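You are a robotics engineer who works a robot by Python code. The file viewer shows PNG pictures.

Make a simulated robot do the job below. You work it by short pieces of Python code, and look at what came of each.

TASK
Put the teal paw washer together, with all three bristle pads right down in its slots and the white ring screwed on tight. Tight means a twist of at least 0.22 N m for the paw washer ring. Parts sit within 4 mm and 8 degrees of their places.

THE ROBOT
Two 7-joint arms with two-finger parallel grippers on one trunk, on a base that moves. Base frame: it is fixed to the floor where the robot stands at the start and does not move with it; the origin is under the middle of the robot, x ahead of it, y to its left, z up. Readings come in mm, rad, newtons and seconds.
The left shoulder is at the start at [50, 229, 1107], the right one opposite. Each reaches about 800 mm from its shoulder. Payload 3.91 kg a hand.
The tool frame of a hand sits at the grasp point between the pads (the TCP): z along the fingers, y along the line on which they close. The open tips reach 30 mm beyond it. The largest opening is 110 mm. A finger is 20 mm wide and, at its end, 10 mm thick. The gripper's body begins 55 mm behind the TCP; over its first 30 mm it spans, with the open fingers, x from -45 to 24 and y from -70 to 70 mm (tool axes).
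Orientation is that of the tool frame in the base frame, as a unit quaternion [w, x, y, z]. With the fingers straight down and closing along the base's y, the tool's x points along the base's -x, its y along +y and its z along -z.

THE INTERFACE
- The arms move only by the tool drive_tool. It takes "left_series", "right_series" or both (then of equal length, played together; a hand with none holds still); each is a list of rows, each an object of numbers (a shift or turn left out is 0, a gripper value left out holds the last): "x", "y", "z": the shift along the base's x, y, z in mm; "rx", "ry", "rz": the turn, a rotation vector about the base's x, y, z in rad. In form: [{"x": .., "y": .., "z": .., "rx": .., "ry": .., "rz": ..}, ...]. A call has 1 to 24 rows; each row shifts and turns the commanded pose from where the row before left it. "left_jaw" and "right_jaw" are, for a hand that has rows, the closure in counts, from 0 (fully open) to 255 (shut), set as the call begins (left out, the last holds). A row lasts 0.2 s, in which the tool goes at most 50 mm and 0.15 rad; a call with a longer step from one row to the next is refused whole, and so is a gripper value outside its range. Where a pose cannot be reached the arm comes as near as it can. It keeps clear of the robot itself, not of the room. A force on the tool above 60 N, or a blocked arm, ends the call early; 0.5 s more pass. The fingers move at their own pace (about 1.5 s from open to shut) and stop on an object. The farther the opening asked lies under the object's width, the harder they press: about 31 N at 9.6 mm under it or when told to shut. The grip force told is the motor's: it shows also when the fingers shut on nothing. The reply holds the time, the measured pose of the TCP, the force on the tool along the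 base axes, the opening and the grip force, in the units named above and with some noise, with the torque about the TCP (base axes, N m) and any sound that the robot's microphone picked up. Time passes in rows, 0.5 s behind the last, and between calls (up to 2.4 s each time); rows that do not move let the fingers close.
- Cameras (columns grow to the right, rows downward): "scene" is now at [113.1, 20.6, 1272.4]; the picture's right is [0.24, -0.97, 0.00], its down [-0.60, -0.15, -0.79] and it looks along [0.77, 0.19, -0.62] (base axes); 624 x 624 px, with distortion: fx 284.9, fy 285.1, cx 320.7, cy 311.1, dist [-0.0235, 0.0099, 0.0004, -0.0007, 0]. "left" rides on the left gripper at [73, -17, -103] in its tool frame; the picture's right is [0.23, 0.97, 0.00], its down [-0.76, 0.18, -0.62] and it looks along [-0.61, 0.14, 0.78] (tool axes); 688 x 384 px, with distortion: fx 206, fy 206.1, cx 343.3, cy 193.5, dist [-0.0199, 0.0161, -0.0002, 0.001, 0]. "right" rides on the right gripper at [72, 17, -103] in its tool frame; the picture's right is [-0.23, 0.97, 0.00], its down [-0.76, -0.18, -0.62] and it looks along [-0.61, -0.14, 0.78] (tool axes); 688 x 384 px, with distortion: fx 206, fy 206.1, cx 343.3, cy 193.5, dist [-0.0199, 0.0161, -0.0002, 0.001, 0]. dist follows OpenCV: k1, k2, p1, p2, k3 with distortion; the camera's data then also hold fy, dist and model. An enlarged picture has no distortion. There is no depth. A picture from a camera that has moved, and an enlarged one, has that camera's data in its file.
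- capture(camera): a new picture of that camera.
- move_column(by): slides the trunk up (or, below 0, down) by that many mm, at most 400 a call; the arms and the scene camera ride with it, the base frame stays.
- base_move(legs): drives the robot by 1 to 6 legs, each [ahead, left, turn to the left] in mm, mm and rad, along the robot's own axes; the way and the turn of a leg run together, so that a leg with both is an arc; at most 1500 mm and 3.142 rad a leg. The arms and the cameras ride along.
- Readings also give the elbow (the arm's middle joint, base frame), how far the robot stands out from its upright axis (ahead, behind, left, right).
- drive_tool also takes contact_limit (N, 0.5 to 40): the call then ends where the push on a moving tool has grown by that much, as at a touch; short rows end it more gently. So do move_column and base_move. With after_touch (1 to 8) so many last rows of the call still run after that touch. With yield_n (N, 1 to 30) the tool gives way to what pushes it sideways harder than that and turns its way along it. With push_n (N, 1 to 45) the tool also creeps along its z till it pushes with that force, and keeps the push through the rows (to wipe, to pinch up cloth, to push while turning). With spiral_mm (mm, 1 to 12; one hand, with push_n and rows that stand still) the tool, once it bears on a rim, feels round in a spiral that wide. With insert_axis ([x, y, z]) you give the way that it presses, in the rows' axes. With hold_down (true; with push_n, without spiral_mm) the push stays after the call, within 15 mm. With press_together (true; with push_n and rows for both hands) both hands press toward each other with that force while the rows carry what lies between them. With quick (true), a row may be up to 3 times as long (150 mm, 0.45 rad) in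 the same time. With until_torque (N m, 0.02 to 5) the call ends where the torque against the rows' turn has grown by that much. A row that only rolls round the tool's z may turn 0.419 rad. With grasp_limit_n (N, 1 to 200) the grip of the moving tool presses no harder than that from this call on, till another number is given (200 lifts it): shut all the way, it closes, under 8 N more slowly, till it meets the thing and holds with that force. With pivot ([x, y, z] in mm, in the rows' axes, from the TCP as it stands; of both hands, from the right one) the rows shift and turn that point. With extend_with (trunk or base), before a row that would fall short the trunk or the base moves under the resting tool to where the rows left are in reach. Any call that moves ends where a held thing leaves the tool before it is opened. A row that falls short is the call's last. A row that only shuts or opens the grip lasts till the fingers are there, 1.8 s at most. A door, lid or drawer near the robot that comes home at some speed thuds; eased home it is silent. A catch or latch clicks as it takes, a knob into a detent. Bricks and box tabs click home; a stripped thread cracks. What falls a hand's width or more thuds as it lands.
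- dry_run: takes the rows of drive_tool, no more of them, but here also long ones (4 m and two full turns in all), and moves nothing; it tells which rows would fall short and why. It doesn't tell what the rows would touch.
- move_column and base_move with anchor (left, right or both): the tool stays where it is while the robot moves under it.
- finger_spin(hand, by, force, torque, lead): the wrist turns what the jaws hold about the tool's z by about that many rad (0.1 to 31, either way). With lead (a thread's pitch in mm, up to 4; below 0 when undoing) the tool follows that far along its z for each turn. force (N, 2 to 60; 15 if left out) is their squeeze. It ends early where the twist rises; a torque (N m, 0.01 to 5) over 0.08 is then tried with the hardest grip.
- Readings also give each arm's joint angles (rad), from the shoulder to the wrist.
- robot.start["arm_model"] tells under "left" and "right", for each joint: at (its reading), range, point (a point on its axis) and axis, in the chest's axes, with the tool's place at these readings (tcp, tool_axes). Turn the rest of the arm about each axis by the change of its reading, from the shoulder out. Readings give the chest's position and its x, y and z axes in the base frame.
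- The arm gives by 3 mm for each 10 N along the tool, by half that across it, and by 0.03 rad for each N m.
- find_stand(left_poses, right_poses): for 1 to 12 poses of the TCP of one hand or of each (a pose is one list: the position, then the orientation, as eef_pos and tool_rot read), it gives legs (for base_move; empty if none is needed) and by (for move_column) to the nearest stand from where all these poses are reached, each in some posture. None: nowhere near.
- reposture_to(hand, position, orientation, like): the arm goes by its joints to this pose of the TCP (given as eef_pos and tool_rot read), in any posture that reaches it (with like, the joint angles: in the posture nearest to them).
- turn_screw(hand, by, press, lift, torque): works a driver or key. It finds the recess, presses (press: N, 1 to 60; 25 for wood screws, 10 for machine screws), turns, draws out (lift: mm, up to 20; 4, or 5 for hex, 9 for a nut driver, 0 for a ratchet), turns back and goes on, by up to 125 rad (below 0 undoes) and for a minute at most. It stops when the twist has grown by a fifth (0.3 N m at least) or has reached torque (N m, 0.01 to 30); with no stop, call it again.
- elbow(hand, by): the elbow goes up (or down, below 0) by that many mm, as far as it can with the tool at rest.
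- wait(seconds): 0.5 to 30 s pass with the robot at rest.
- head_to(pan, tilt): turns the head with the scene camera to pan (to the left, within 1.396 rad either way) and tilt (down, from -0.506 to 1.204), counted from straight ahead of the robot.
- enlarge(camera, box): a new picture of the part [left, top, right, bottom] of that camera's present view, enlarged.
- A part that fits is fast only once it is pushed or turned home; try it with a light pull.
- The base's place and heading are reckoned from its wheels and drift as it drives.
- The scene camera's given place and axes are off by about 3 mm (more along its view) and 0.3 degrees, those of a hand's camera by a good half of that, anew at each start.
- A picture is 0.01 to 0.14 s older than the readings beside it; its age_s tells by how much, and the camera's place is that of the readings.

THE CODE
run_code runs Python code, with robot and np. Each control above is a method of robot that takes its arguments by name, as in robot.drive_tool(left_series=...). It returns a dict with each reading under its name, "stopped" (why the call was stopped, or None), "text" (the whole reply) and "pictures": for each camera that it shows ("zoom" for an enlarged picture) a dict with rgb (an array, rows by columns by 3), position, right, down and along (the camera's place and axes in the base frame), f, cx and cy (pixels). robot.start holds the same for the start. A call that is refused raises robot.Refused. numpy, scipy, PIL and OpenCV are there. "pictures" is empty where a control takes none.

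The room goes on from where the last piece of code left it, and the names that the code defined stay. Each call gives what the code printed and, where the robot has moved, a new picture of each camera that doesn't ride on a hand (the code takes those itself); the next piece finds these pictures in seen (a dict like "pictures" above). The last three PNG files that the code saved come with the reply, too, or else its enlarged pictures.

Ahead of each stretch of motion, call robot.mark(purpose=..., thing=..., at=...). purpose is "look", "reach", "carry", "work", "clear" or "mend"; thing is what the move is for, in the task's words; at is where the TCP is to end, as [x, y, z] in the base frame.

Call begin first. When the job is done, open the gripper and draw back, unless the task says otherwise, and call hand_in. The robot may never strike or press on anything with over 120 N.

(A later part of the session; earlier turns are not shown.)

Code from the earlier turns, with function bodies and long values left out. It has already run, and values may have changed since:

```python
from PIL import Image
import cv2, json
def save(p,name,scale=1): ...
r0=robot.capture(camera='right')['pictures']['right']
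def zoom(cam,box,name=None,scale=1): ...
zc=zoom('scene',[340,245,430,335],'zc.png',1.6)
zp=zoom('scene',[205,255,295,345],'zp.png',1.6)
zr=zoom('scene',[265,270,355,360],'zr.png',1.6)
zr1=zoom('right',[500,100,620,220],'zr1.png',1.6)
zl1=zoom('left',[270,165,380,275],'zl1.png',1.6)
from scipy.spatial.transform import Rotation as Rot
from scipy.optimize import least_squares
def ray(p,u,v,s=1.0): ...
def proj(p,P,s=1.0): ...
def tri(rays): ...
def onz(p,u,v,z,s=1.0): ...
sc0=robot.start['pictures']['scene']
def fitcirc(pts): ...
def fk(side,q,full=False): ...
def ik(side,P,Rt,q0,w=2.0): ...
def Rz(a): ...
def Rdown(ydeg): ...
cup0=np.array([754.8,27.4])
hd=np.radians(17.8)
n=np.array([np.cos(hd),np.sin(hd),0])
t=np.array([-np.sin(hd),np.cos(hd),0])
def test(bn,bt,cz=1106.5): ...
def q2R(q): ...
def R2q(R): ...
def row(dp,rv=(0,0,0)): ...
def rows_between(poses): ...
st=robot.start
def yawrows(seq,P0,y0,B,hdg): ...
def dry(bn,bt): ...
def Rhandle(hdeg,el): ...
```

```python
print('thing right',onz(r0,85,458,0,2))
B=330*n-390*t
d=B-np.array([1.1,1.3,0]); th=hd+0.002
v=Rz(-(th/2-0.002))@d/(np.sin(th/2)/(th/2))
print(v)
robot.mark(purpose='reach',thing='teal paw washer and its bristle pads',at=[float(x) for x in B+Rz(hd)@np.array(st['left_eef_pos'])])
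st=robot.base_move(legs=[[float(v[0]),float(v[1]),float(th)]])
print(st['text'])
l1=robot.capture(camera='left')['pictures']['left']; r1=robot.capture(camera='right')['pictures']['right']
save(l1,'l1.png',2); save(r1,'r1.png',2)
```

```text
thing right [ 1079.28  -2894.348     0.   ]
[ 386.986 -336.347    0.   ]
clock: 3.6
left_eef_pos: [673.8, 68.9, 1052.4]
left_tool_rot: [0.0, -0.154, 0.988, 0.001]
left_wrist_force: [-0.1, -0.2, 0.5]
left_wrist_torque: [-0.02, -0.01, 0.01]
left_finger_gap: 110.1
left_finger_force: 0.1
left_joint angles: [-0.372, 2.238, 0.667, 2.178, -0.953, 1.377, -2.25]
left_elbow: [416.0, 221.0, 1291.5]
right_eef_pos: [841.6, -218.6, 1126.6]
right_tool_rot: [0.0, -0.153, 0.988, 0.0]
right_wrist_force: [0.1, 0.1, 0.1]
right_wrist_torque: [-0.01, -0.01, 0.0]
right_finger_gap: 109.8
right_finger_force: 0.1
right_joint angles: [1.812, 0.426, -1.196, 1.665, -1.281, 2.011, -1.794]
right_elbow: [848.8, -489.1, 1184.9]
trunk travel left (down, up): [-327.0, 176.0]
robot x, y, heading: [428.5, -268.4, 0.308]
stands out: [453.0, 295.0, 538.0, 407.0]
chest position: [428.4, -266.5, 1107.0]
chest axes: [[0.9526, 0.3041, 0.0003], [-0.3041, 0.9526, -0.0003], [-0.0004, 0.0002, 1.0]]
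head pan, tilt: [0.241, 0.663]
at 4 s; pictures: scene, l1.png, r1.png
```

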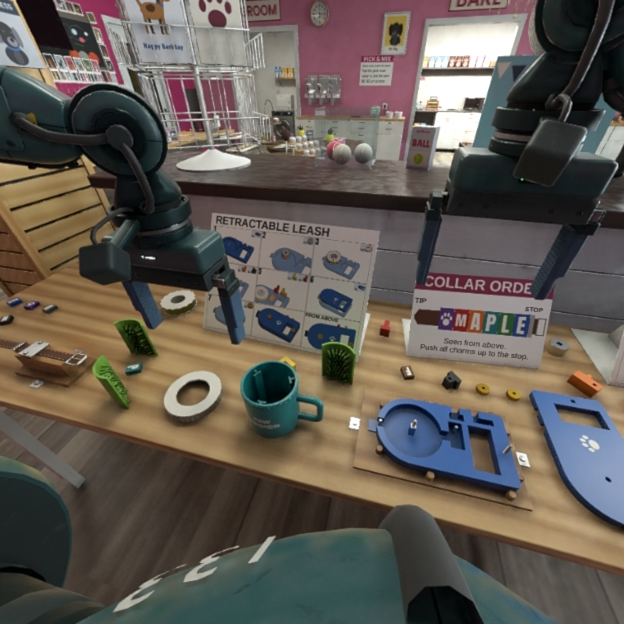

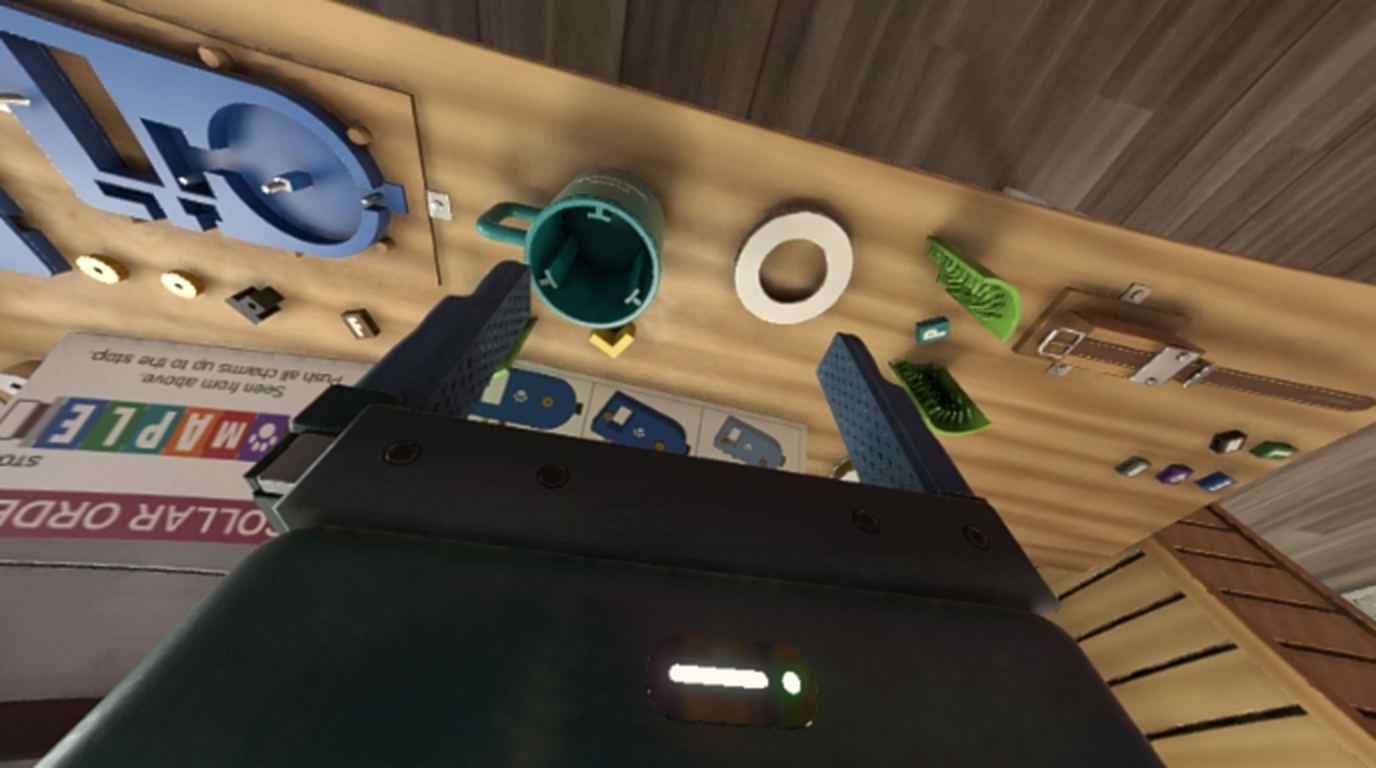

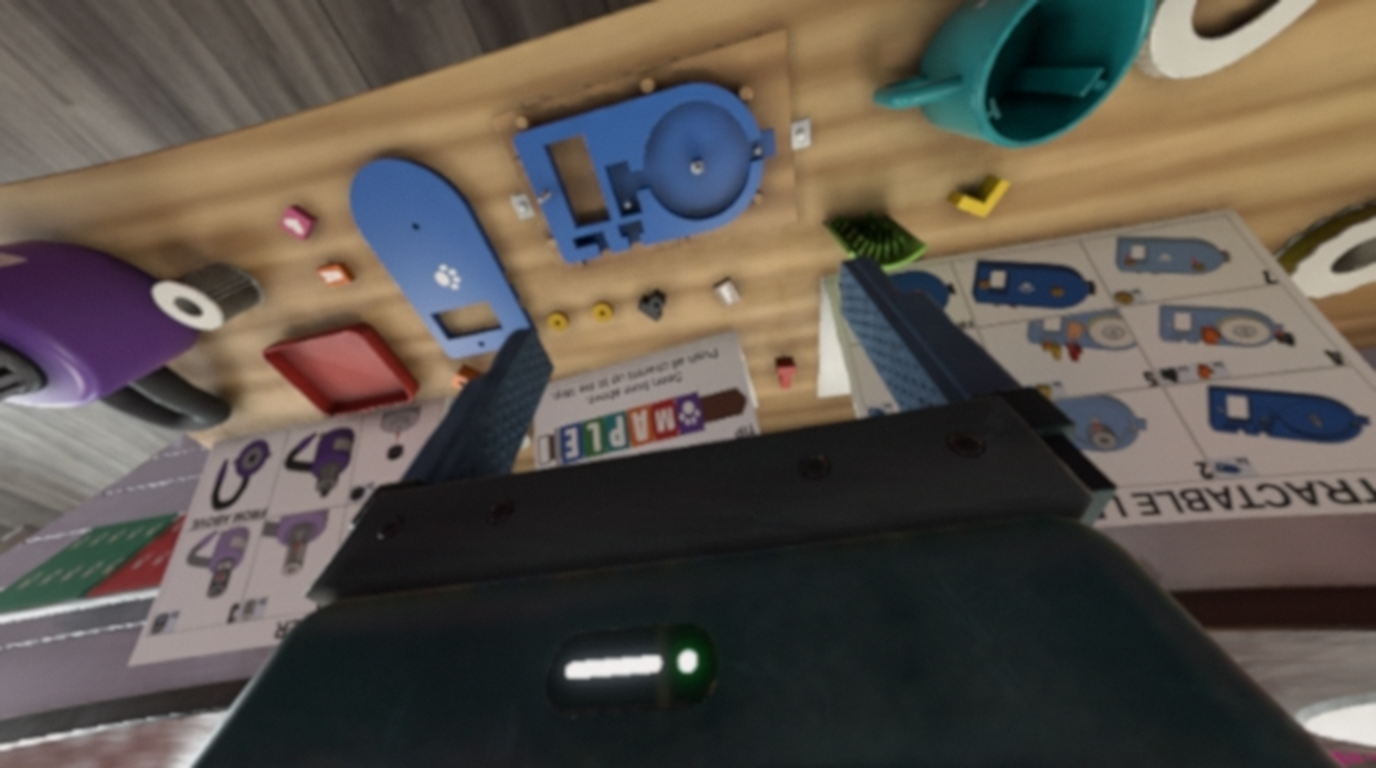

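```python
s1=seen['scene']
c_s=zoom('scene',[235,350,330,445],'c_s.png',2)
c_l=zoom('left',[230,78,340,170],'c_l.png',2)
c_r=zoom('right',[435,0,585,85],'c_r.png',2)
for p in (c_s,c_l,c_r): print({k:(v if k!='rgb' else v.shape) for k,v in p.items()})
```

```text
{'position': array([ 529.4, -211.7, 1272.5]), 'right': array([ 0.523, -0.852,  0.   ]), 'down': array([-0.524, -0.322, -0.788]), 'along': array([ 0.672,  0.412, -0.615]), 'f': 1860.0, 'cx': 562.5, 'cy': -254.2, 'age_s': 0.02, 'rgb': (624, 624, 3)}
{'position': array([ 612.4,   30.6, 1156.9]), 'right': array([-0.515,  0.857,  0.   ]), 'down': array([0.67 , 0.402, 0.624]), 'along': array([ 0.535,  0.321, -0.782]), 'f': 849.0, 'cx': 586.1, 'cy': 479.0, 'age_s': 0.037, 'rgb': (382, 688, 3)}
{'position': array([ 766.8, -224. , 1229.4]), 'right': array([-0.08 ,  0.997, -0.001]), 'down': array([0.779, 0.064, 0.624]), 'along': array([ 0.622,  0.049, -0.782]), 'f': 909.7, 'cx': -384.8, 'cy': 854.9, 'age_s': 0.023, 'rgb': (382, 688, 3)}
at 4 s; pictures: c_s.png, c_l.png, c_r.png
```

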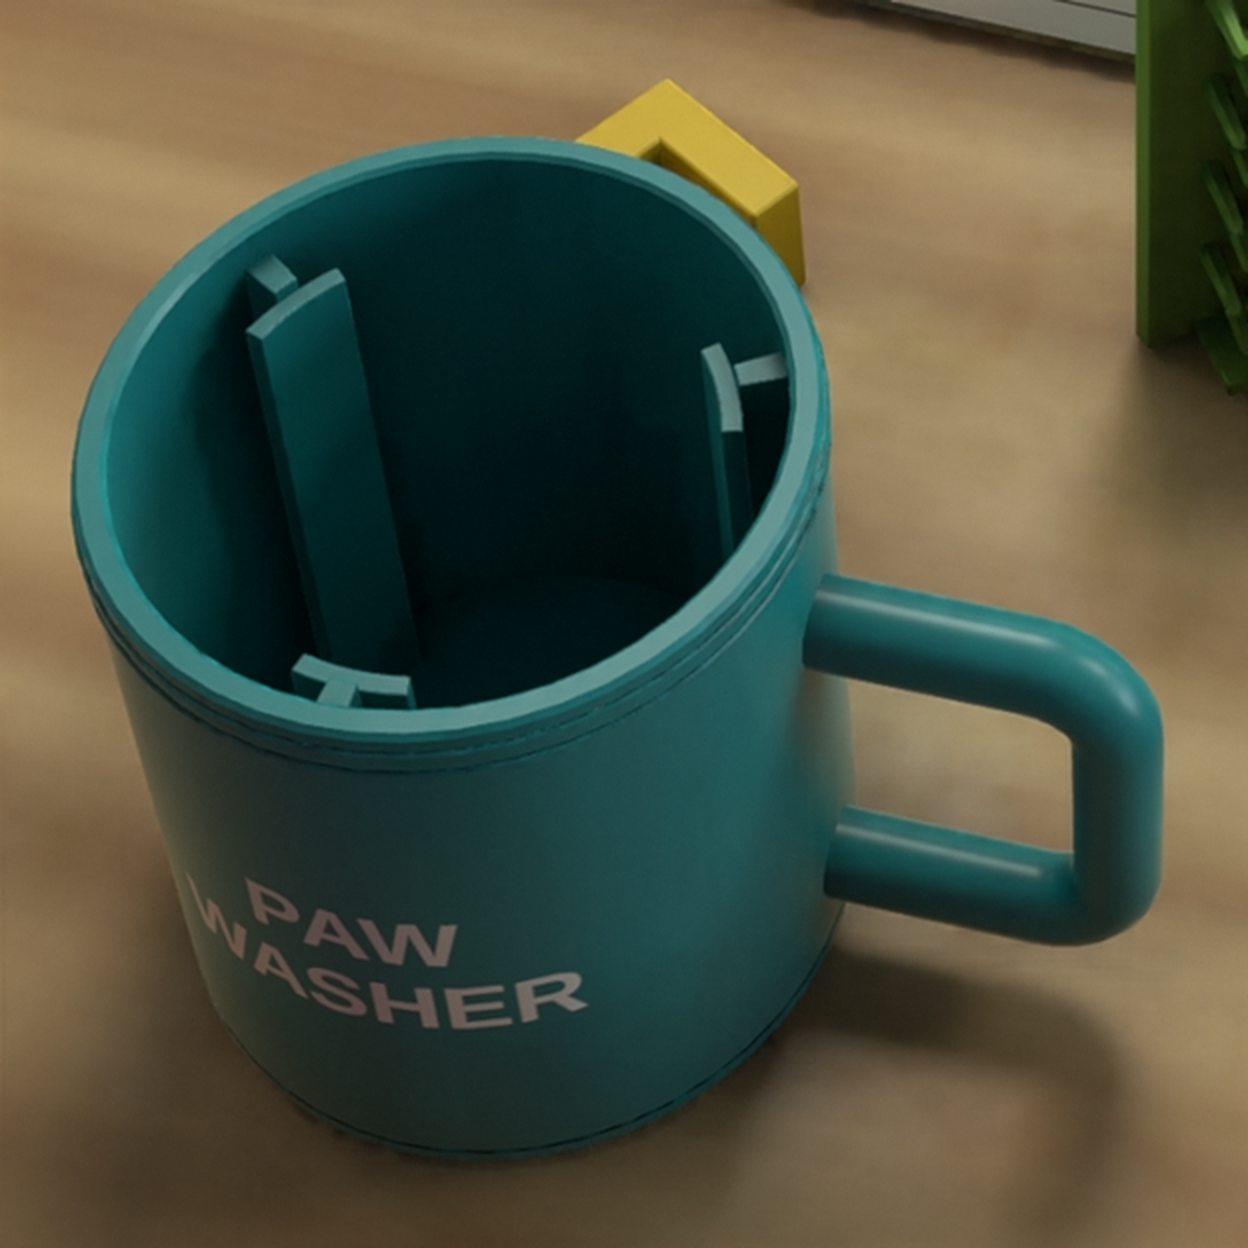

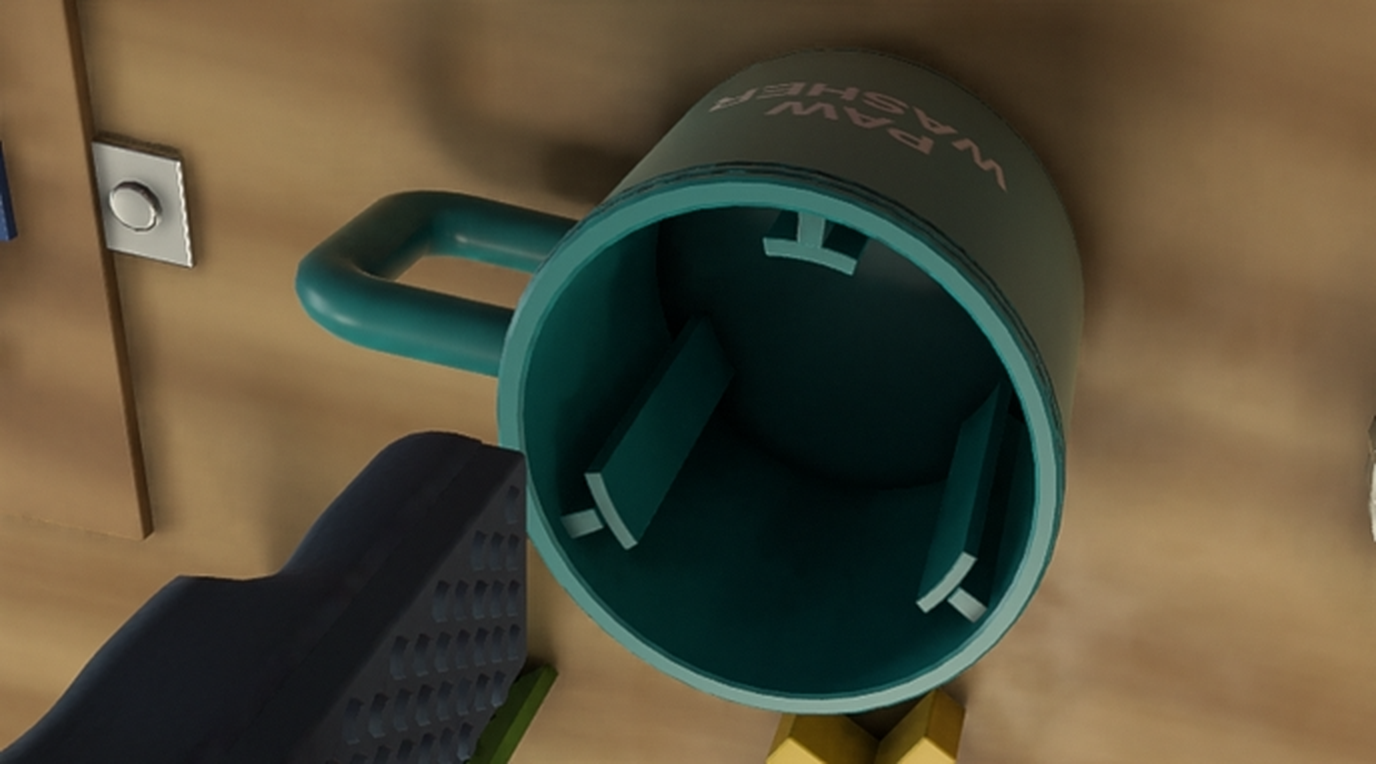

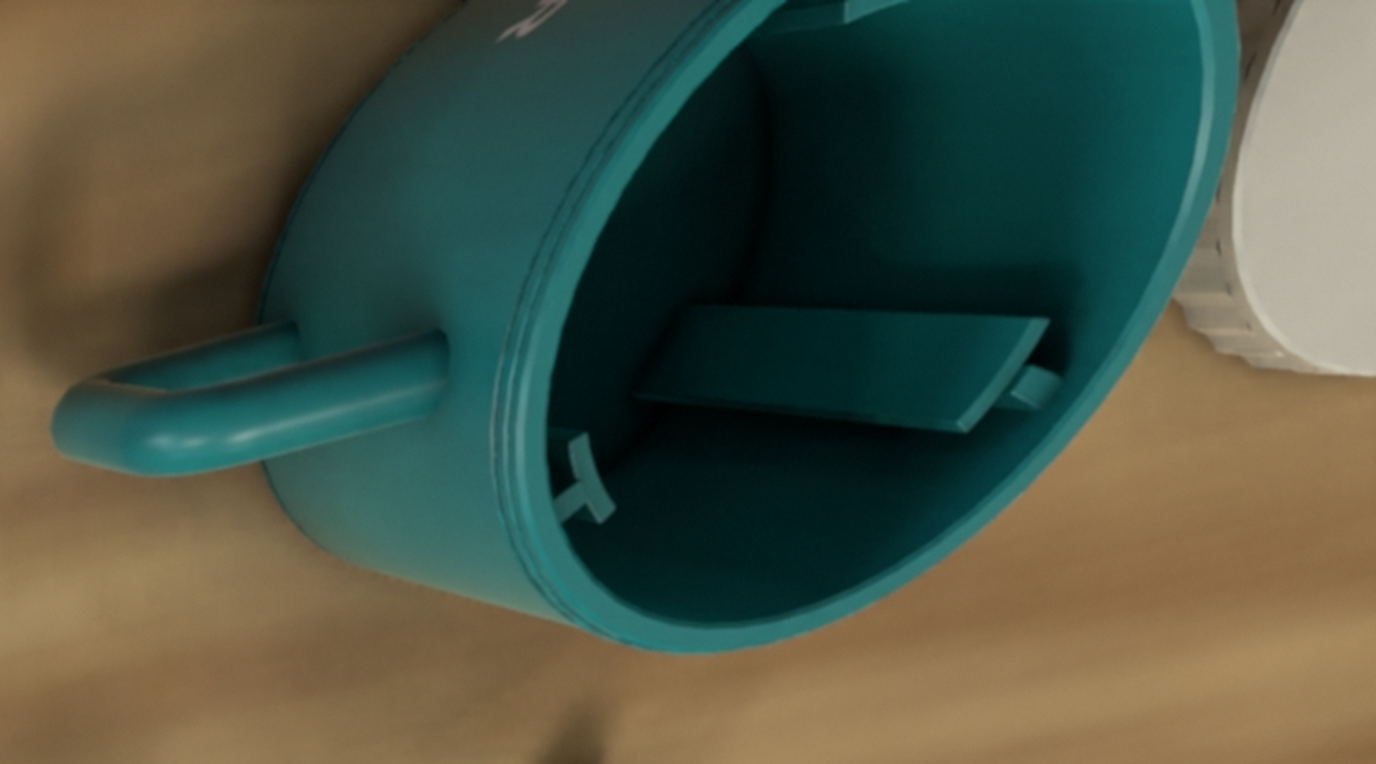

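```python
p_s=zoom('scene',[80,315,175,410],'p_s.png',2)
p_l=zoom('left',[420,112,540,222],'p_l.png',2)
g_s=zoom('scene',[150,355,235,440],'g_s.png',2)
```

```text
at 4 s; pictures: p_s.png, p_l.png, g_s.png
```

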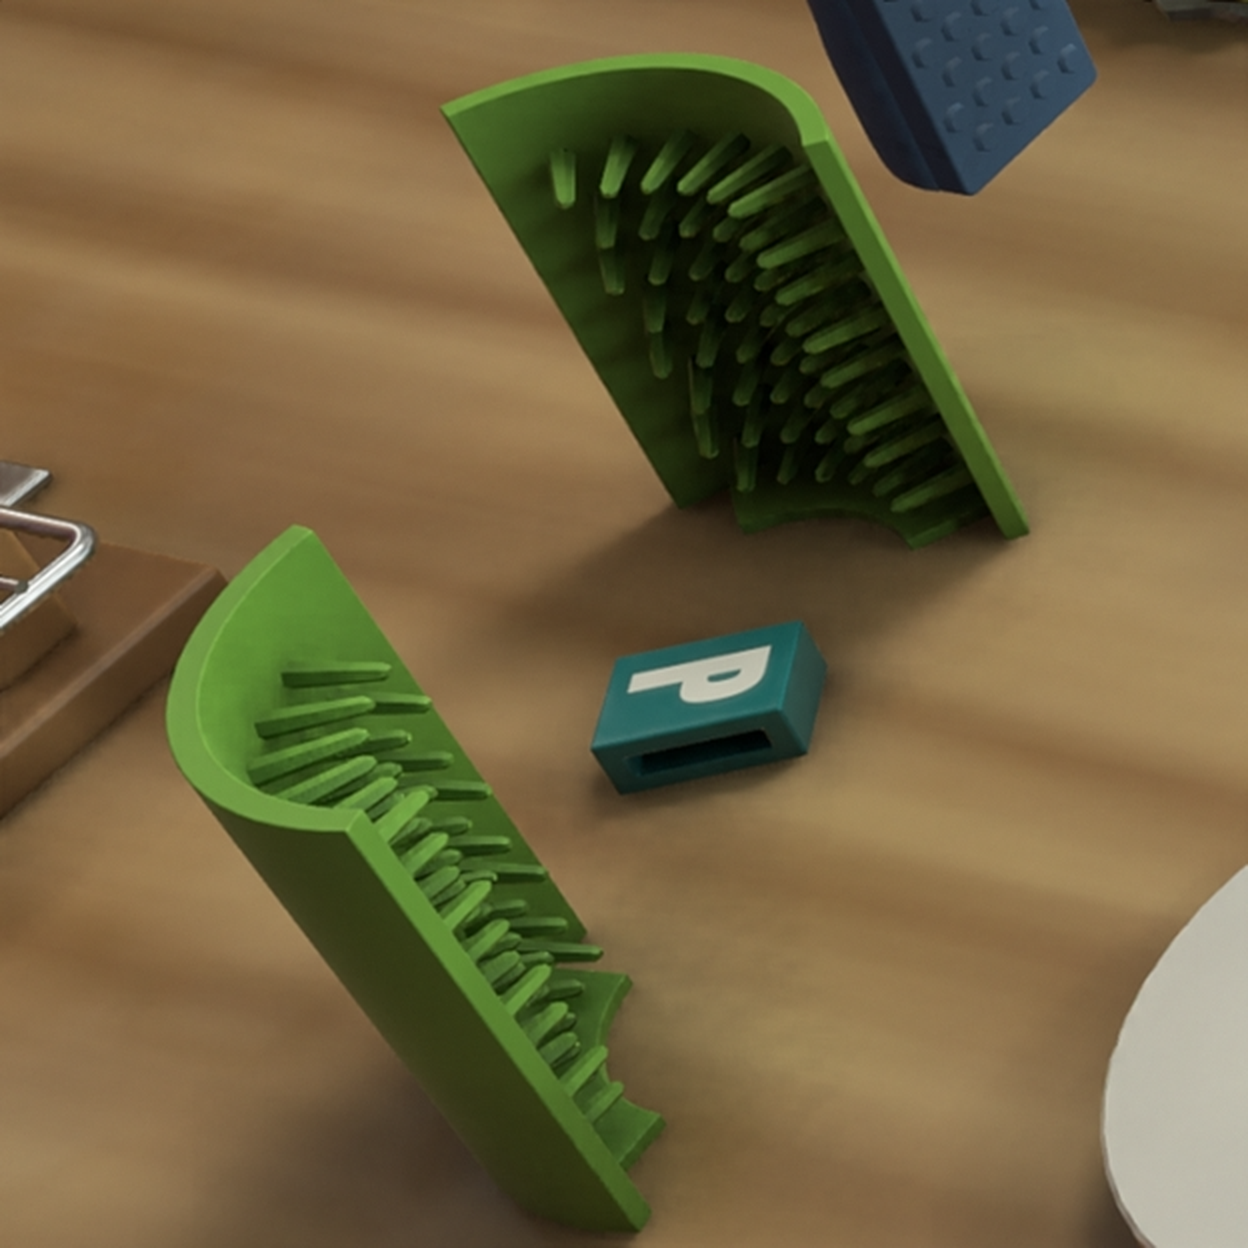

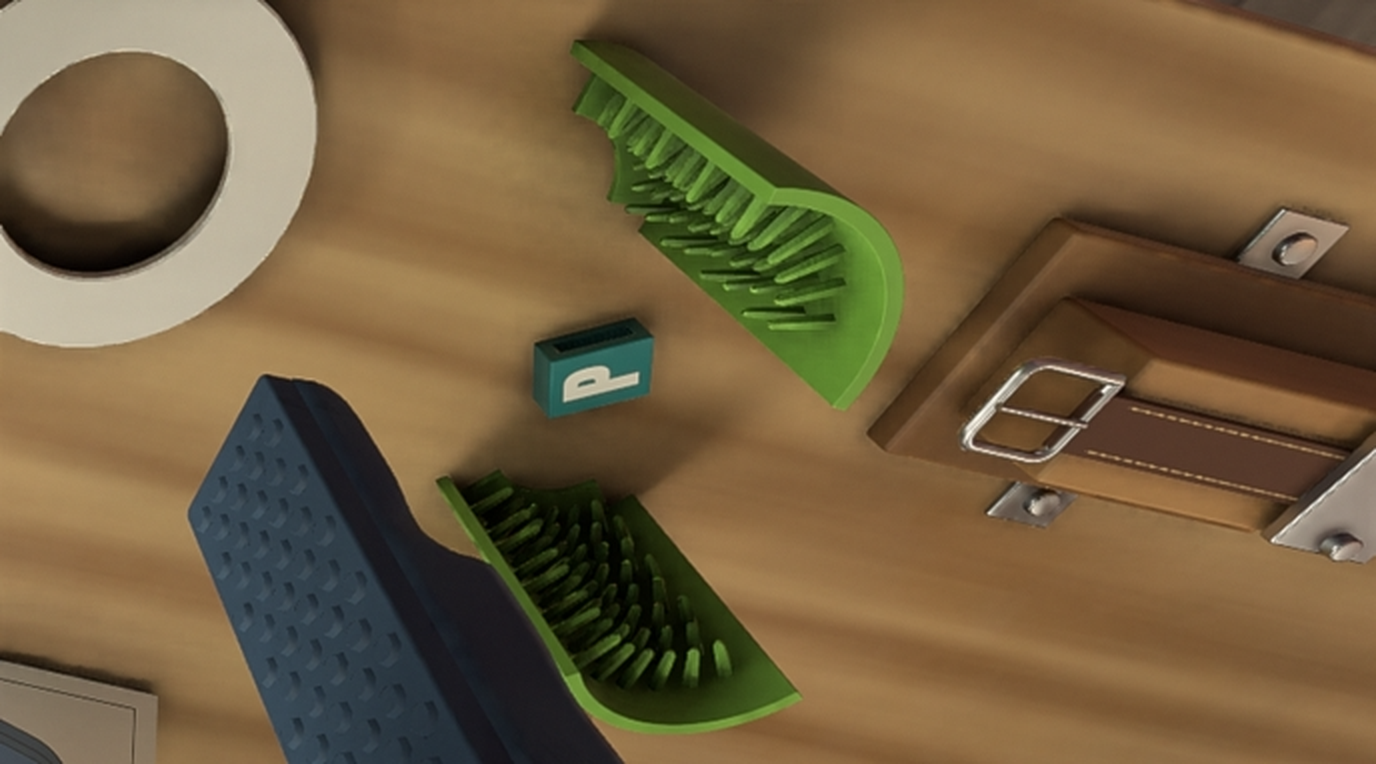

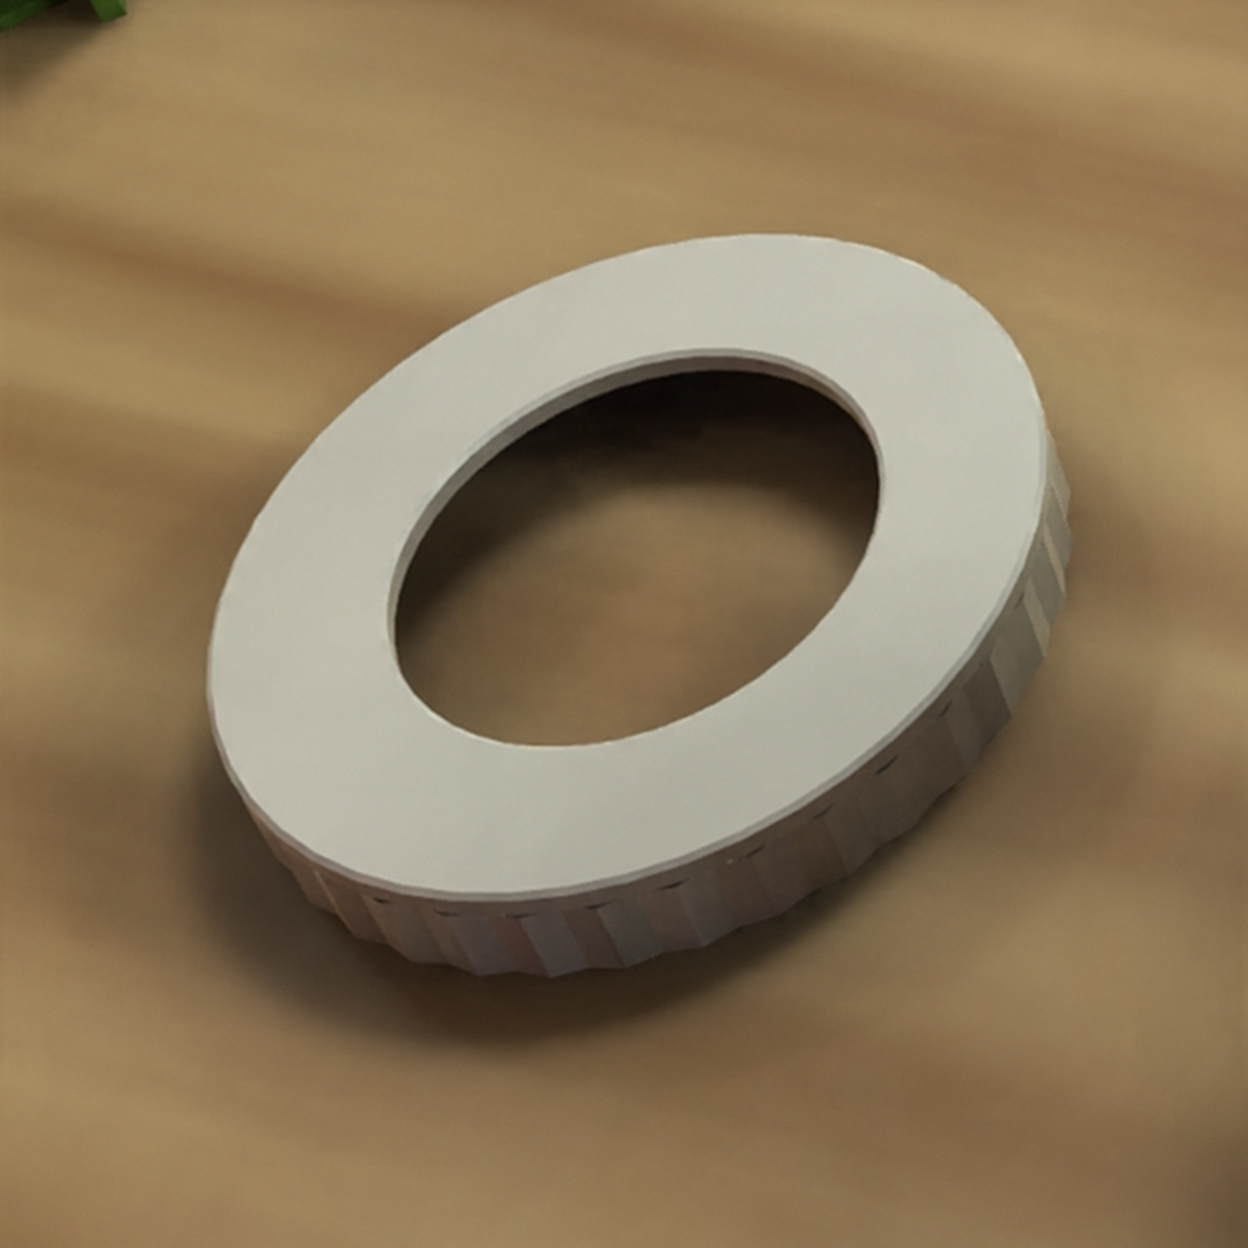

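```python
g_l=zoom('left',[345,100,455,166],'g_l.png',2)
q_s=zoom('scene',[300,310,400,410],'q_s.png',2)
q_r=zoom('right',[380,55,520,150],'q_r.png',2)
```

```text
at 4 s; pictures: g_l.png, q_s.png, q_r.png
```

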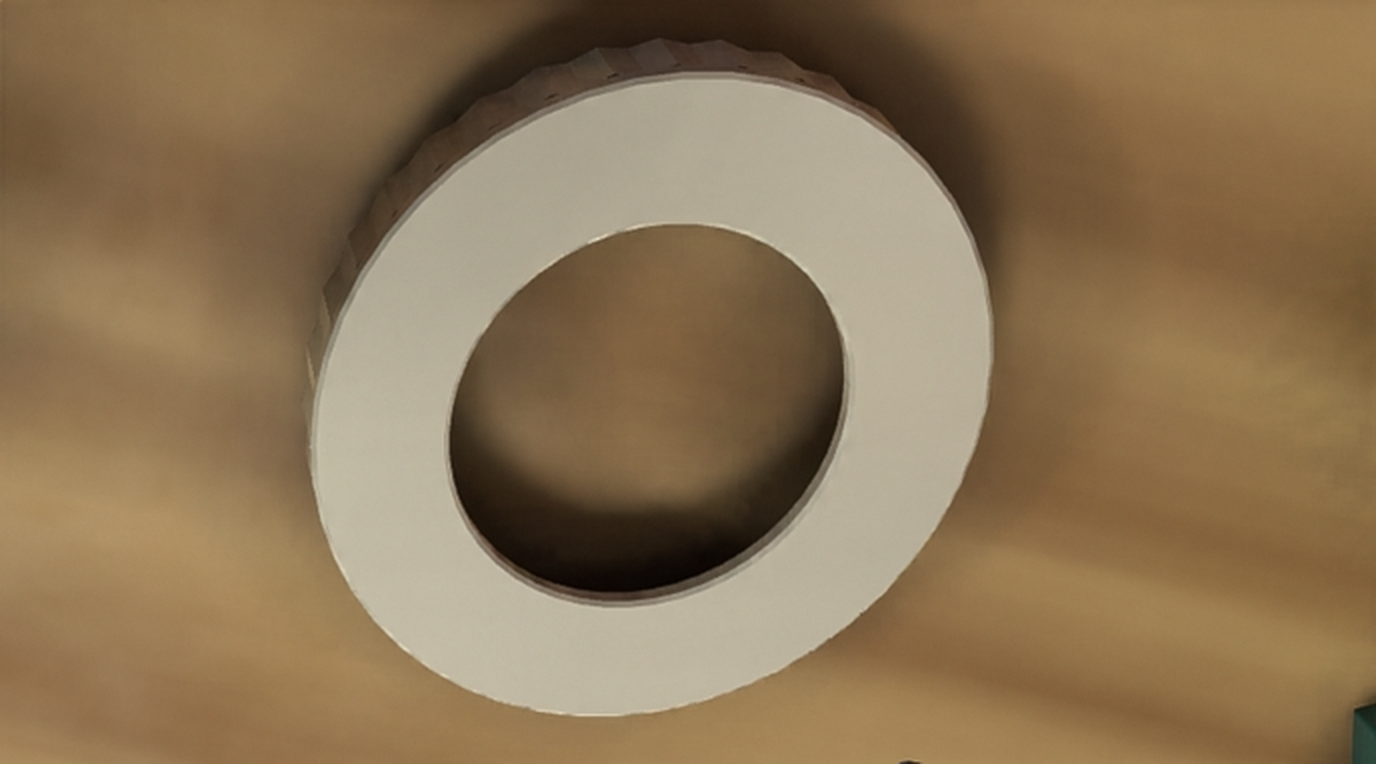

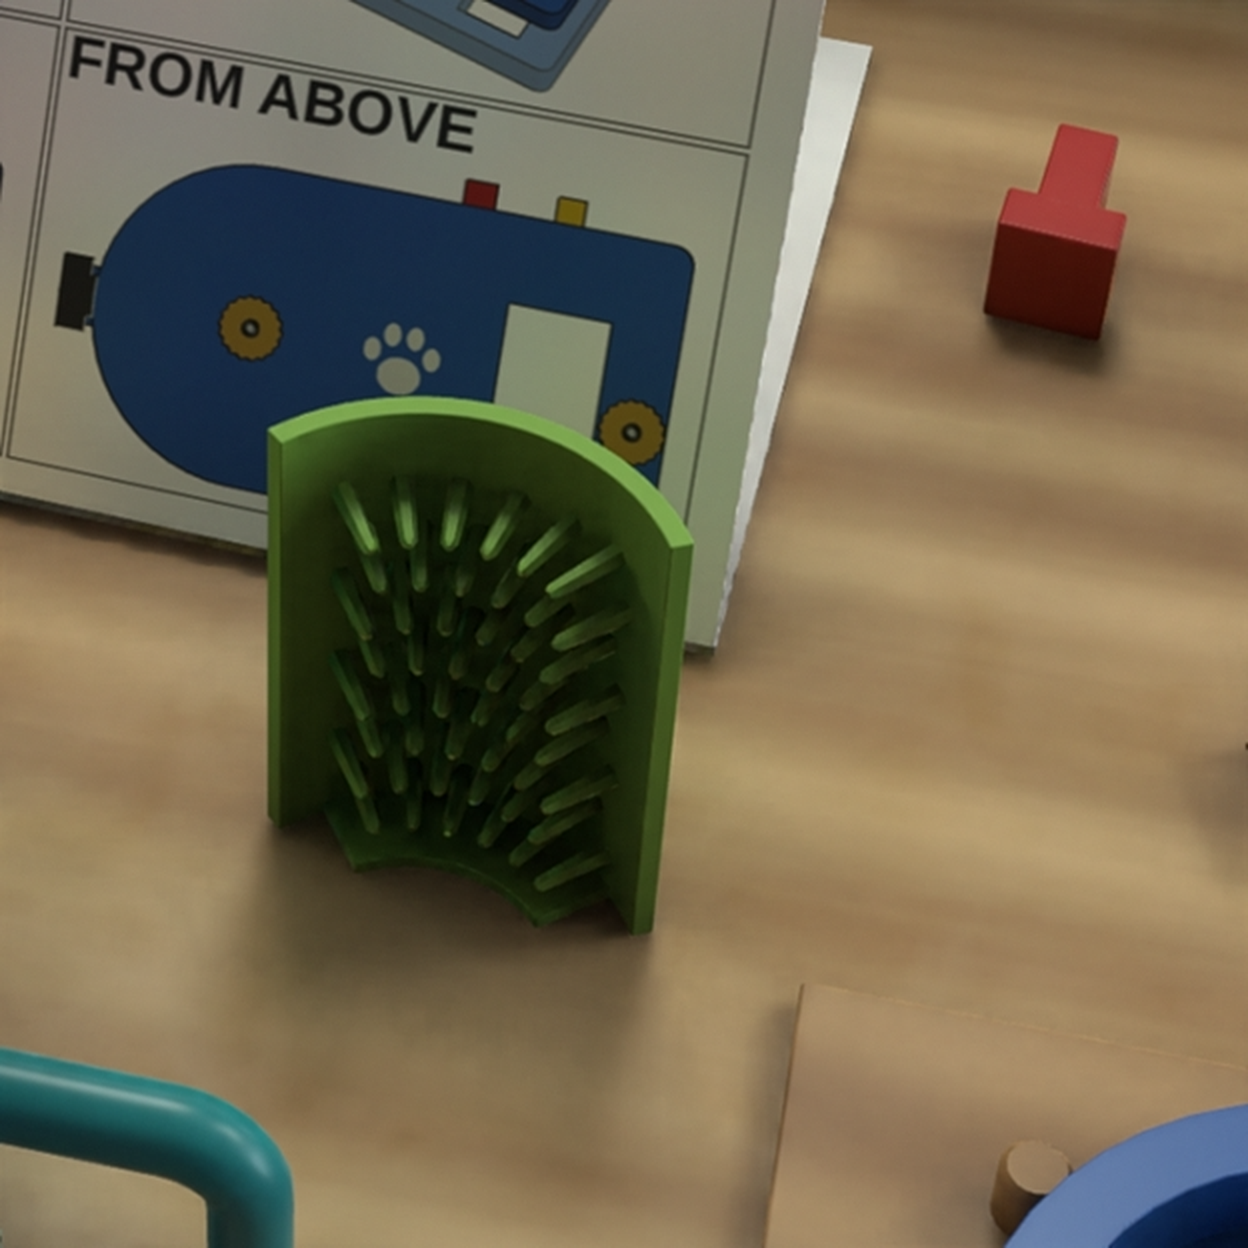

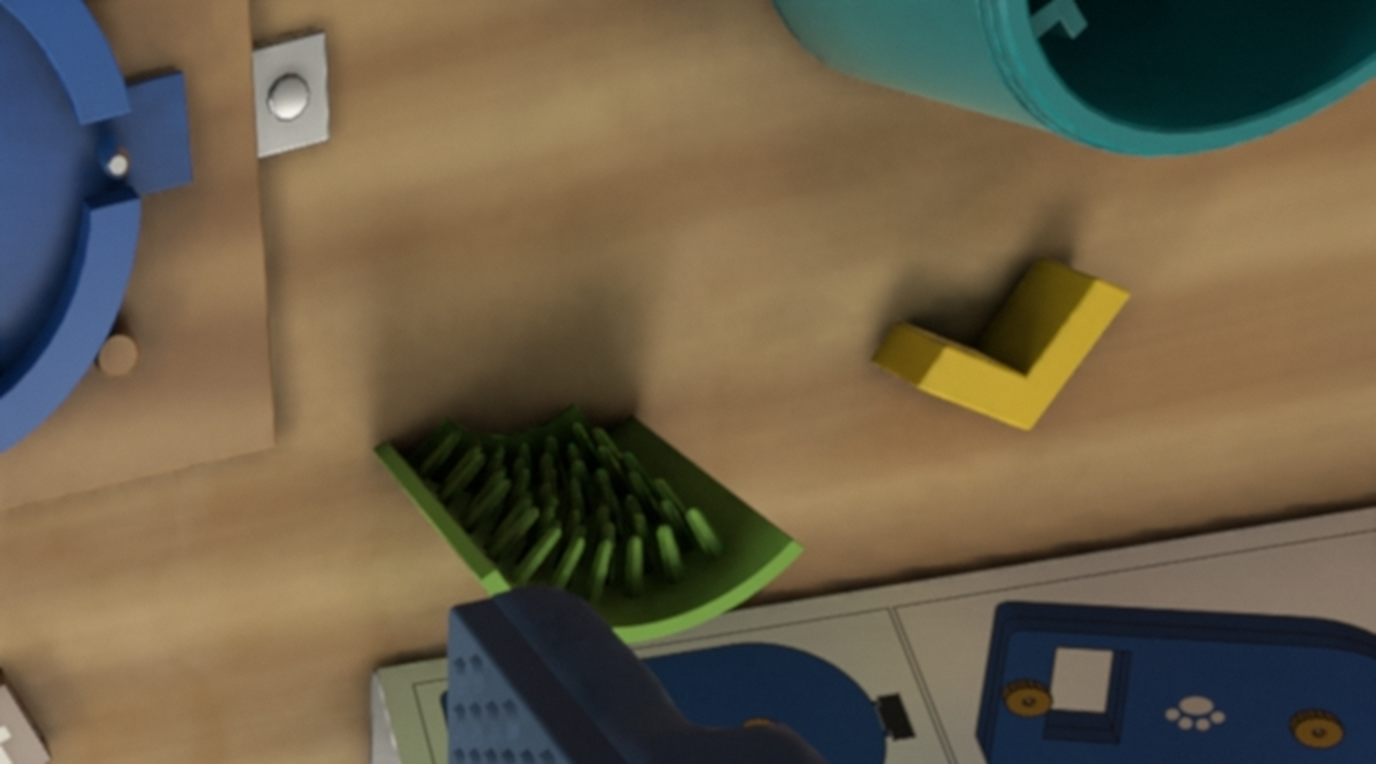

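```python
D=np.radians
def pol(cx,cy,r,a,z): return np.array([cx+r*np.cos(D(a)),cy+r*np.sin(D(a)),z])
PAR=dict(zt=766.5,cx=755,cy=27,psi=80,zr=862,r1=35.5,r2=38,al=12,be=2.7,ri=45,
         Rp=44,rp=40,ga=53,hp=97,Ax=643,Ay=308,Aa=158,Bx=685,By=383,Ba=28,Cx=867,Cy=-40,Ca=11)
PRI={}
def addcam(name,sp,sr):
    for i in range(6): PAR[f'{name}{i}']=0.; PRI[f'{name}{i}']=(0,sp if i<3 else sr)
addcam('scene',2.5,0.005);addcam('left',1.5,0.003);addcam('right',1.5,0.003); PRI['scene2']=(0,4.)
for k,s_ in (('ox',10),('oy',10),('oth',0.02)): PAR[k]=0.;PRI[k]=(0,s_)
def corr(p,cam,tt,Q):
    Rc=np.stack([p['right'],p['down'],p['along']],1); U,_,Vt=np.linalg.svd(Rc); Rc=U@Vt; pos=np.array(p['position'],float)
    e=np.array([Q[f'{cam}{i}']+Q.get(f'{cam}_{tt}_{i}',0) for i in range(6)])
    pos=pos+Rc@e[:3]; Rc=Rc@Rot.from_rotvec(e[3:]).as_matrix()
    if tt==0:
        R0=Rz(Q['oth']); pos=R0@pos+[Q['ox'],Q['oy'],0]; Rc=R0@Rc
    o=dict(p); o.update(position=pos,right=Rc[:,0],down=Rc[:,1],along=Rc[:,2]); return o
def rail(k,sg,which):
    def f(Q):
        a=Q['psi']+120*k
        if which=='w': return pol(Q['cx'],Q['cy'],Q['ri'],a+sg*Q['be'],Q['zr'])
        return pol(Q['cx'],Q['cy'],Q['r1' if which=='i' else 'r2'],a+sg*Q['al'],Q['zr'])
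    return f
def pad(N,sg,w):
    return lambda Q: pol(Q[N+'x'],Q[N+'y'],Q['Rp' if w[1]=='o' else 'rp'],Q[N+'a']+sg*Q['ga'],Q['zt']+(Q['hp'] if w[0]=='t' else 0))
OBS=[]
def add(p,cam,tt,s,L):
    if f'{cam}_{tt}_0' not in PAR: addcam(f'{cam}_{tt}_',0.35,0.0007)
    OBS.append((p,cam,tt,s,L))
add(c_s,'scene',1,2,[(rail(0,1,'i'),262,339),(rail(0,1,'o'),246,329),(rail(0,-1,'i'),346,282),(rail(0,-1,'o'),336,267),(rail(0,1,'w'),250,270),(rail(0,-1,'w'),272,255),
 (rail(-1,1,'i'),701,352),(rail(-1,1,'o'),719,343),(rail(-1,-1,'i'),721,431),(rail(-1,-1,'o'),741,429),(rail(-1,1,'w'),781,353),
 (rail(1,-1,'i'),304,654),(rail(1,-1,'o'),294,671),(rail(1,1,'i'),409,678),(rail(1,1,'o'),408,696)])
add(c_l,'left',1,2,[(rail(1,1,'i'),765,254),(rail(1,1,'o'),763,238),(rail(1,-1,'i'),851,275),(rail(1,-1,'o'),857,260),
 (rail(-1,-1,'i'),599,473),(rail(-1,-1,'o'),585,477),(rail(-1,1,'i'),637,543),(rail(-1,1,'o'),627,549),(rail(-1,-1,'w'),561,518),(rail(-1,1,'w'),572,537),
 (rail(0,1,'i'),964,553),(rail(0,1,'o'),976,561),(rail(0,-1,'i'),917,603),(rail(0,-1,'o'),925,612),(rail(0,1,'w'),987,608),(rail(0,-1,'w'),974,621)])
add(c_r,'right',1,2,[(rail(0,1,'i'),1034,318),(rail(0,1,'o'),1050,319),(rail(0,-1,'i'),955,426),(rail(0,-1,'o'),967,432),(rail(0,1,'w'),1064,378),(rail(0,-1,'w'),1040,409),
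 (rail(-1,-1,'i'),585,433),(rail(-1,-1,'o'),569,441),(rail(-1,1,'i'),615,508),(rail(-1,1,'o'),601,522)])
add(p_s,'scene',1,2,[(pad('A',-1,'to'),294,525),(pad('A',-1,'ti'),312,530),(pad('A',1,'to'),347,832),(pad('A',1,'ti'),361,809),(pad('A',1,'bo'),640,1233),(pad('A',1,'bi'),651,1213),
 (pad('B',1,'to'),441,107),(pad('B',1,'ti'),451,119),(pad('B',-1,'to'),830,140),(pad('B',-1,'ti'),805,146),(pad('B',-1,'bo'),1030,531),(pad('B',-1,'bi'),1008,538),(pad('B',1,'bi'),680,508)])
add(p_l,'left',1,2,[(pad('A',1,'to'),777,188),(pad('A',1,'ti'),768,204),(pad('A',1,'bo'),576,40),(pad('A',1,'bi'),570,53),(pad('A',-1,'to'),846,410),(pad('A',-1,'ti'),833,404),(pad('A',-1,'bi'),638,231),
 (pad('B',1,'to'),802,699),(pad('B',1,'ti'),792,692),(pad('B',-1,'to'),565,679),(pad('B',-1,'ti'),580,674),(pad('B',-1,'bo'),436,480),(pad('B',-1,'bi'),449,476)])
add(q_s,'scene',1,2,[(pad('C',1,'to'),268,429),(pad('C',1,'ti'),282,443),(pad('C',1,'bo'),268,817),(pad('C',1,'bi'),281,828),(pad('C',-1,'to'),693,544),(pad('C',-1,'ti'),670,547),(pad('C',-1,'bo'),652,932),(pad('C',-1,'bi'),633,934)])
add(q_r,'right',1,2,[(pad('C',1,'to'),804,549),(pad('C',1,'ti'),792,541),(pad('C',-1,'bo'),374,449),(pad('C',-1,'bi'),386,442),(pad('C',-1,'ti'),497,570),(pad('C',-1,'to'),481,580)])
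add(zp,'scene',0,1.6,[(pad('A',1,'to'),637,572),(pad('A',1,'ti'),635,560),(pad('A',1,'bo'),689,898),(pad('A',-1,'to'),409,458),(pad('A',-1,'ti'),427,457),(pad('B',-1,'to'),526,238),(pad('B',-1,'ti'),514,243),(pad('B',-1,'bo'),578,549)])
add(zr1,'right',0,1.6,[(pad('A',1,'bo'),341,155),(pad('A',1,'to'),505,252),(pad('A',-1,'to'),667,277),(pad('A',-1,'ti'),654,279),(pad('B',-1,'to'),606,458),(pad('B',-1,'bo'),445,342),(pad('B',1,'to'),807,375)])
add(zl1,'left',0,1.6,[(pad('A',1,'bo'),610,213)])
add(zc,'scene',0,1.6,[(pad('C',1,'to'),554,222),(pad('C',1,'ti'),568,227),(pad('C',-1,'to'),824,229),(pad('C',-1,'ti'),812,235)])
def solve(verbose=True):
    keys=list(PAR)
    def res(x,split=False):
        Q=dict(zip(keys,x)); r=[]
        for p,cam,tt,s,L in OBS:
            uv=proj(corr(p,cam,tt,Q),np.array([l[0](Q) for l in L]),s)
            r.append(((uv-np.array([l[1:3] for l in L]))/1.2).ravel())
        if split: return r
        r.append([(Q[k]-m)/s for k,(m,s) in PRI.items()])
        return np.concatenate(r)
    r=least_squares(res,[PAR[k] for k in keys],loss='soft_l1',f_scale=2,x_scale='jac')
    sd=np.sqrt(np.diag(np.linalg.pinv(r.jac.T@r.jac)))
    PAR.update(dict(zip(keys,map(float,r.x))))
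    if verbose:
        print(', '.join(f'{k}={v:.4g}±{s:.2g}' if abs(v)<100 else f'{k}={v:.1f}±{s:.2g}' for k,v,s in zip(keys,r.x,sd) if '_' not in k))
        print([round(float(np.sqrt(np.mean(a**2))*1.2),2) for a in res(r.x,True)])
solve()
```

```text
zt=763.6±3.2, cx=752.0±1.3, cy=32.01±1.5, psi=77.71±0.13, zr=858.7±2.5, r1=35.41±0.25, r2=38.05±0.27, al=11.74±0.059, be=2.74±0.11, ri=45.49±0.34, Rp=42.84±0.64, rp=39.08±0.64, ga=56.39±1.2, hp=96.78±0.69, Ax=642.0±1.7, Ay=314.6±3.2, Aa=157.8±0.15, Bx=692.4±1.8, By=394.2±3.7, Ba=24.59±0.19, Cx=865.8±2.1, Cy=-35.07±1.3, Ca=10.54±0.18, scene0=-1.852±1.2, scene1=1.941±1.3, scene2=3.522±1.8, scene3=-0.001157±0.001, scene4=0.001945±0.0017, scene5=0.002869±0.0014, left0=-0.3528±1.4, left1=-0.8444±1.2, left2=-0.4656±1.2, left3=-0.0009394±0.0014, left4=-0.001106±0.0018, left5=-0.001724±0.0018, right0=0.177±1.3, right1=1.487±1.4, right2=-0.1462±1.1, right3=-0.0005489±0.0017, right4=-0.0008386±0.0018, right5=-0.0008437±0.0019, ox=-0.3501±2.9, oy=6.201±1.9, oth=-0.001893±0.0013
[2.5, 1.34, 2.06, 1.19, 1.15, 0.91, 0.57, 1.13, 1.12, 1.01, 1.33]
at 4 s; pictures: none, as the robot has not moved
```

```python
from scipy.ndimage import map_coordinates, gaussian_filter
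def edges(pc,P,half=4,sig=0.8):
    """pc corrected picture, P ordered 3D curve points -> edge pixels (scale 1), strength"""
    im=gaussian_filter(pc['rgb'].astype(float),(sig,sig,0))
    uv=proj(pc,P); tg=np.gradient(uv,axis=0); tg/=np.linalg.norm(tg,axis=1)[:,None]; nr=np.stack([-tg[:,1],tg[:,0]],1)
    ss=np.arange(-half,half+.01,0.125); out=[];S_=[]
    for a,b,c in zip(uv,nr,tg):
        prof=0
        for k in (-1,0,1):
            xy=a+k*c+ss[:,None]*b
            prof=prof+np.stack([map_coordinates(im[:,:,ch],[xy[:,1],xy[:,0]],order=1,mode='nearest') for ch in range(3)],1)/3
        g=np.linalg.norm(np.gradient(gaussian_filter(prof,(4,0),mode='nearest'),axis=0),axis=1)*8
        i=g.argmax(); out.append(a+ss[i]*b); S_.append(g[i])
    return np.array(out),np.array(S_)
def arc(cx,cy,r,a0,a1,z,N=60): return np.array([pol(cx,cy,r,a,z) for a in np.linspace(a0,a1,N)])
def circfit(pc,cx,cy,r,z,a0=0,a1=360,halves=(8,4,2.5),fixr=False):
    q=np.array([cx,cy,r],float)
    for h in halves:
        uv,s=edges(pc,arc(*q,a0,a1,z,90),h); H,W=pc['rgb'].shape[:2]
        ok=(uv[:,0]>2)&(uv[:,0]<W-3)&(uv[:,1]>2)&(uv[:,1]<H-3)&(s>3)
        P=np.array([onz(pc,u,v,z) for u,v in uv[ok]])[:,:2]
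        f=least_squares(lambda q:np.r_[np.linalg.norm(P-q[:2],axis=1)-q[2],(q[2]-r)*(1e3 if fixr else 0)],q,loss='cauchy',f_scale=0.3); q=f.x
    return q,round(float(np.median(np.abs(f.fun))),2),int(ok.sum())
def overlay(pc,curves,name,s=2,col=(255,0,0)):
    im=cv2.resize(pc['rgb'],None,fx=s,fy=s,interpolation=cv2.INTER_CUBIC)
    for c in curves:
        cc=col
        if isinstance(c,tuple): c,cc=c
        uv=proj(pc,c,s); cv2.polylines(im,[np.round(uv*16).astype(np.int32)],False,cc,1,cv2.LINE_AA,4)
    Image.fromarray(im).save(name)
Q=PAR
gs=corr(g_s,'scene',1,Q); gl=corr(g_l,'left',1,Q); g0=corr(zr,'scene',0,Q)
for z in (780,783):
  for nm,pc in (('s',gs),('l',gl),('0',g0)):
    print(z,nm,circfit(pc,696,200,55.5,z,halves=(14,6,3)),circfit(pc,696,200,33,z,halves=(14,6,3)))
cs=corr(c_s,'scene',1,Q); cl=corr(c_l,'left',1,Q); cr=corr(c_r,'right',1,Q)
for z in (865,867):
  for nm,pc in (('s',cs),('l',cl),('r',cr)):
    print(z,nm,circfit(pc,Q['cx'],Q['cy'],45.5,z,halves=(6,3)))
ps=corr(p_s,'scene',1,Q); pl=corr(p_l,'left',1,Q); qs=corr(q_s,'scene',1,Q)
for N,pc in (('A',ps),('A',pl),('B',ps),('B',pl),('C',qs)):
    print(N,circfit(pc,Q[N+'x'],Q[N+'y'],Q['Rp'],Q['zt']+Q['hp'],Q[N+'a']-52,Q[N+'a']+52,halves=(3,2)),circfit(pc,Q[N+'x'],Q[N+'y'],Q['rp'],Q['zt']+Q['hp'],Q[N+'a']-52,Q[N+'a']+52,halves=(3,2)))
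```

```text
780 s (array([697.209, 199.867,  55.705]), 0.04, 90) (array([697.187, 199.876,  32.731]), 0.04, 90)
780 l (array([697.047, 198.971,  55.682]), 0.05, 90) (array([697.045, 199.008,  32.729]), 0.04, 90)
780 0 (array([699.62 , 199.506,  55.026]), 0.09, 90) (array([698.749, 199.233,  32.657]), 0.06, 90)
783 s (array([696.181, 197.357,  55.363]), 0.04, 90) (array([696.16 , 197.36 ,  32.527]), 0.04, 90)
783 l (array([696.367, 197.62 ,  55.239]), 0.05, 90) (array([696.361, 197.659,  32.467]), 0.04, 90)
783 0 (array([696.023, 198.465,  54.691]), 0.1, 90) (array([695.155, 198.186,  32.459]), 0.06, 90)
865 s (array([753.12 ,  32.798,  45.691]), 0.15, 90)
865 l (array([752.906,  31.965,  45.684]), 0.14, 90)
865 r (array([752.335,  32.571,  45.101]), 0.17, 70)
867 s (array([752.001,  31.549,  45.437]), 0.17, 90)
867 l (array([751.936,  31.951,  45.365]), 0.14, 90)
867 r (array([752.43 ,  31.168,  44.856]), 0.19, 70)
A (array([643.742, 314.35 ,  43.989]), 0.04, 90) (array([643.459, 314.201,  39.762]), 0.03, 90)
A (array([643.684, 313.922,  43.846]), 0.04, 90) (array([643.789, 313.627,  39.9  ]), 0.05, 90)
B (array([690.445, 393.802,  44.306]), 0.02, 90) (array([691.017, 394.093,  39.804]), 0.01, 90)
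B (array([690.02 , 392.957,  44.539]), 0.07, 90) (array([690.863, 393.363,  39.747]), 0.01, 90)
C (array([864.341, -35.242,  44.021]), 0.04, 90) (array([864.483, -35.211,  39.929]), 0.0, 90)
at 4 s; pictures: none, as the robot has not moved
```

```python
f_l=zoom('left',[235,115,455,215],'f_l.png',2)
f_r=zoom('right',[235,115,455,215],'f_r.png',2)
f_s=zoom('scene',[130,250,260,370],'f_s.png',2)
```

```text
at 4 s; pictures: f_l.png, f_r.png, f_s.png
```

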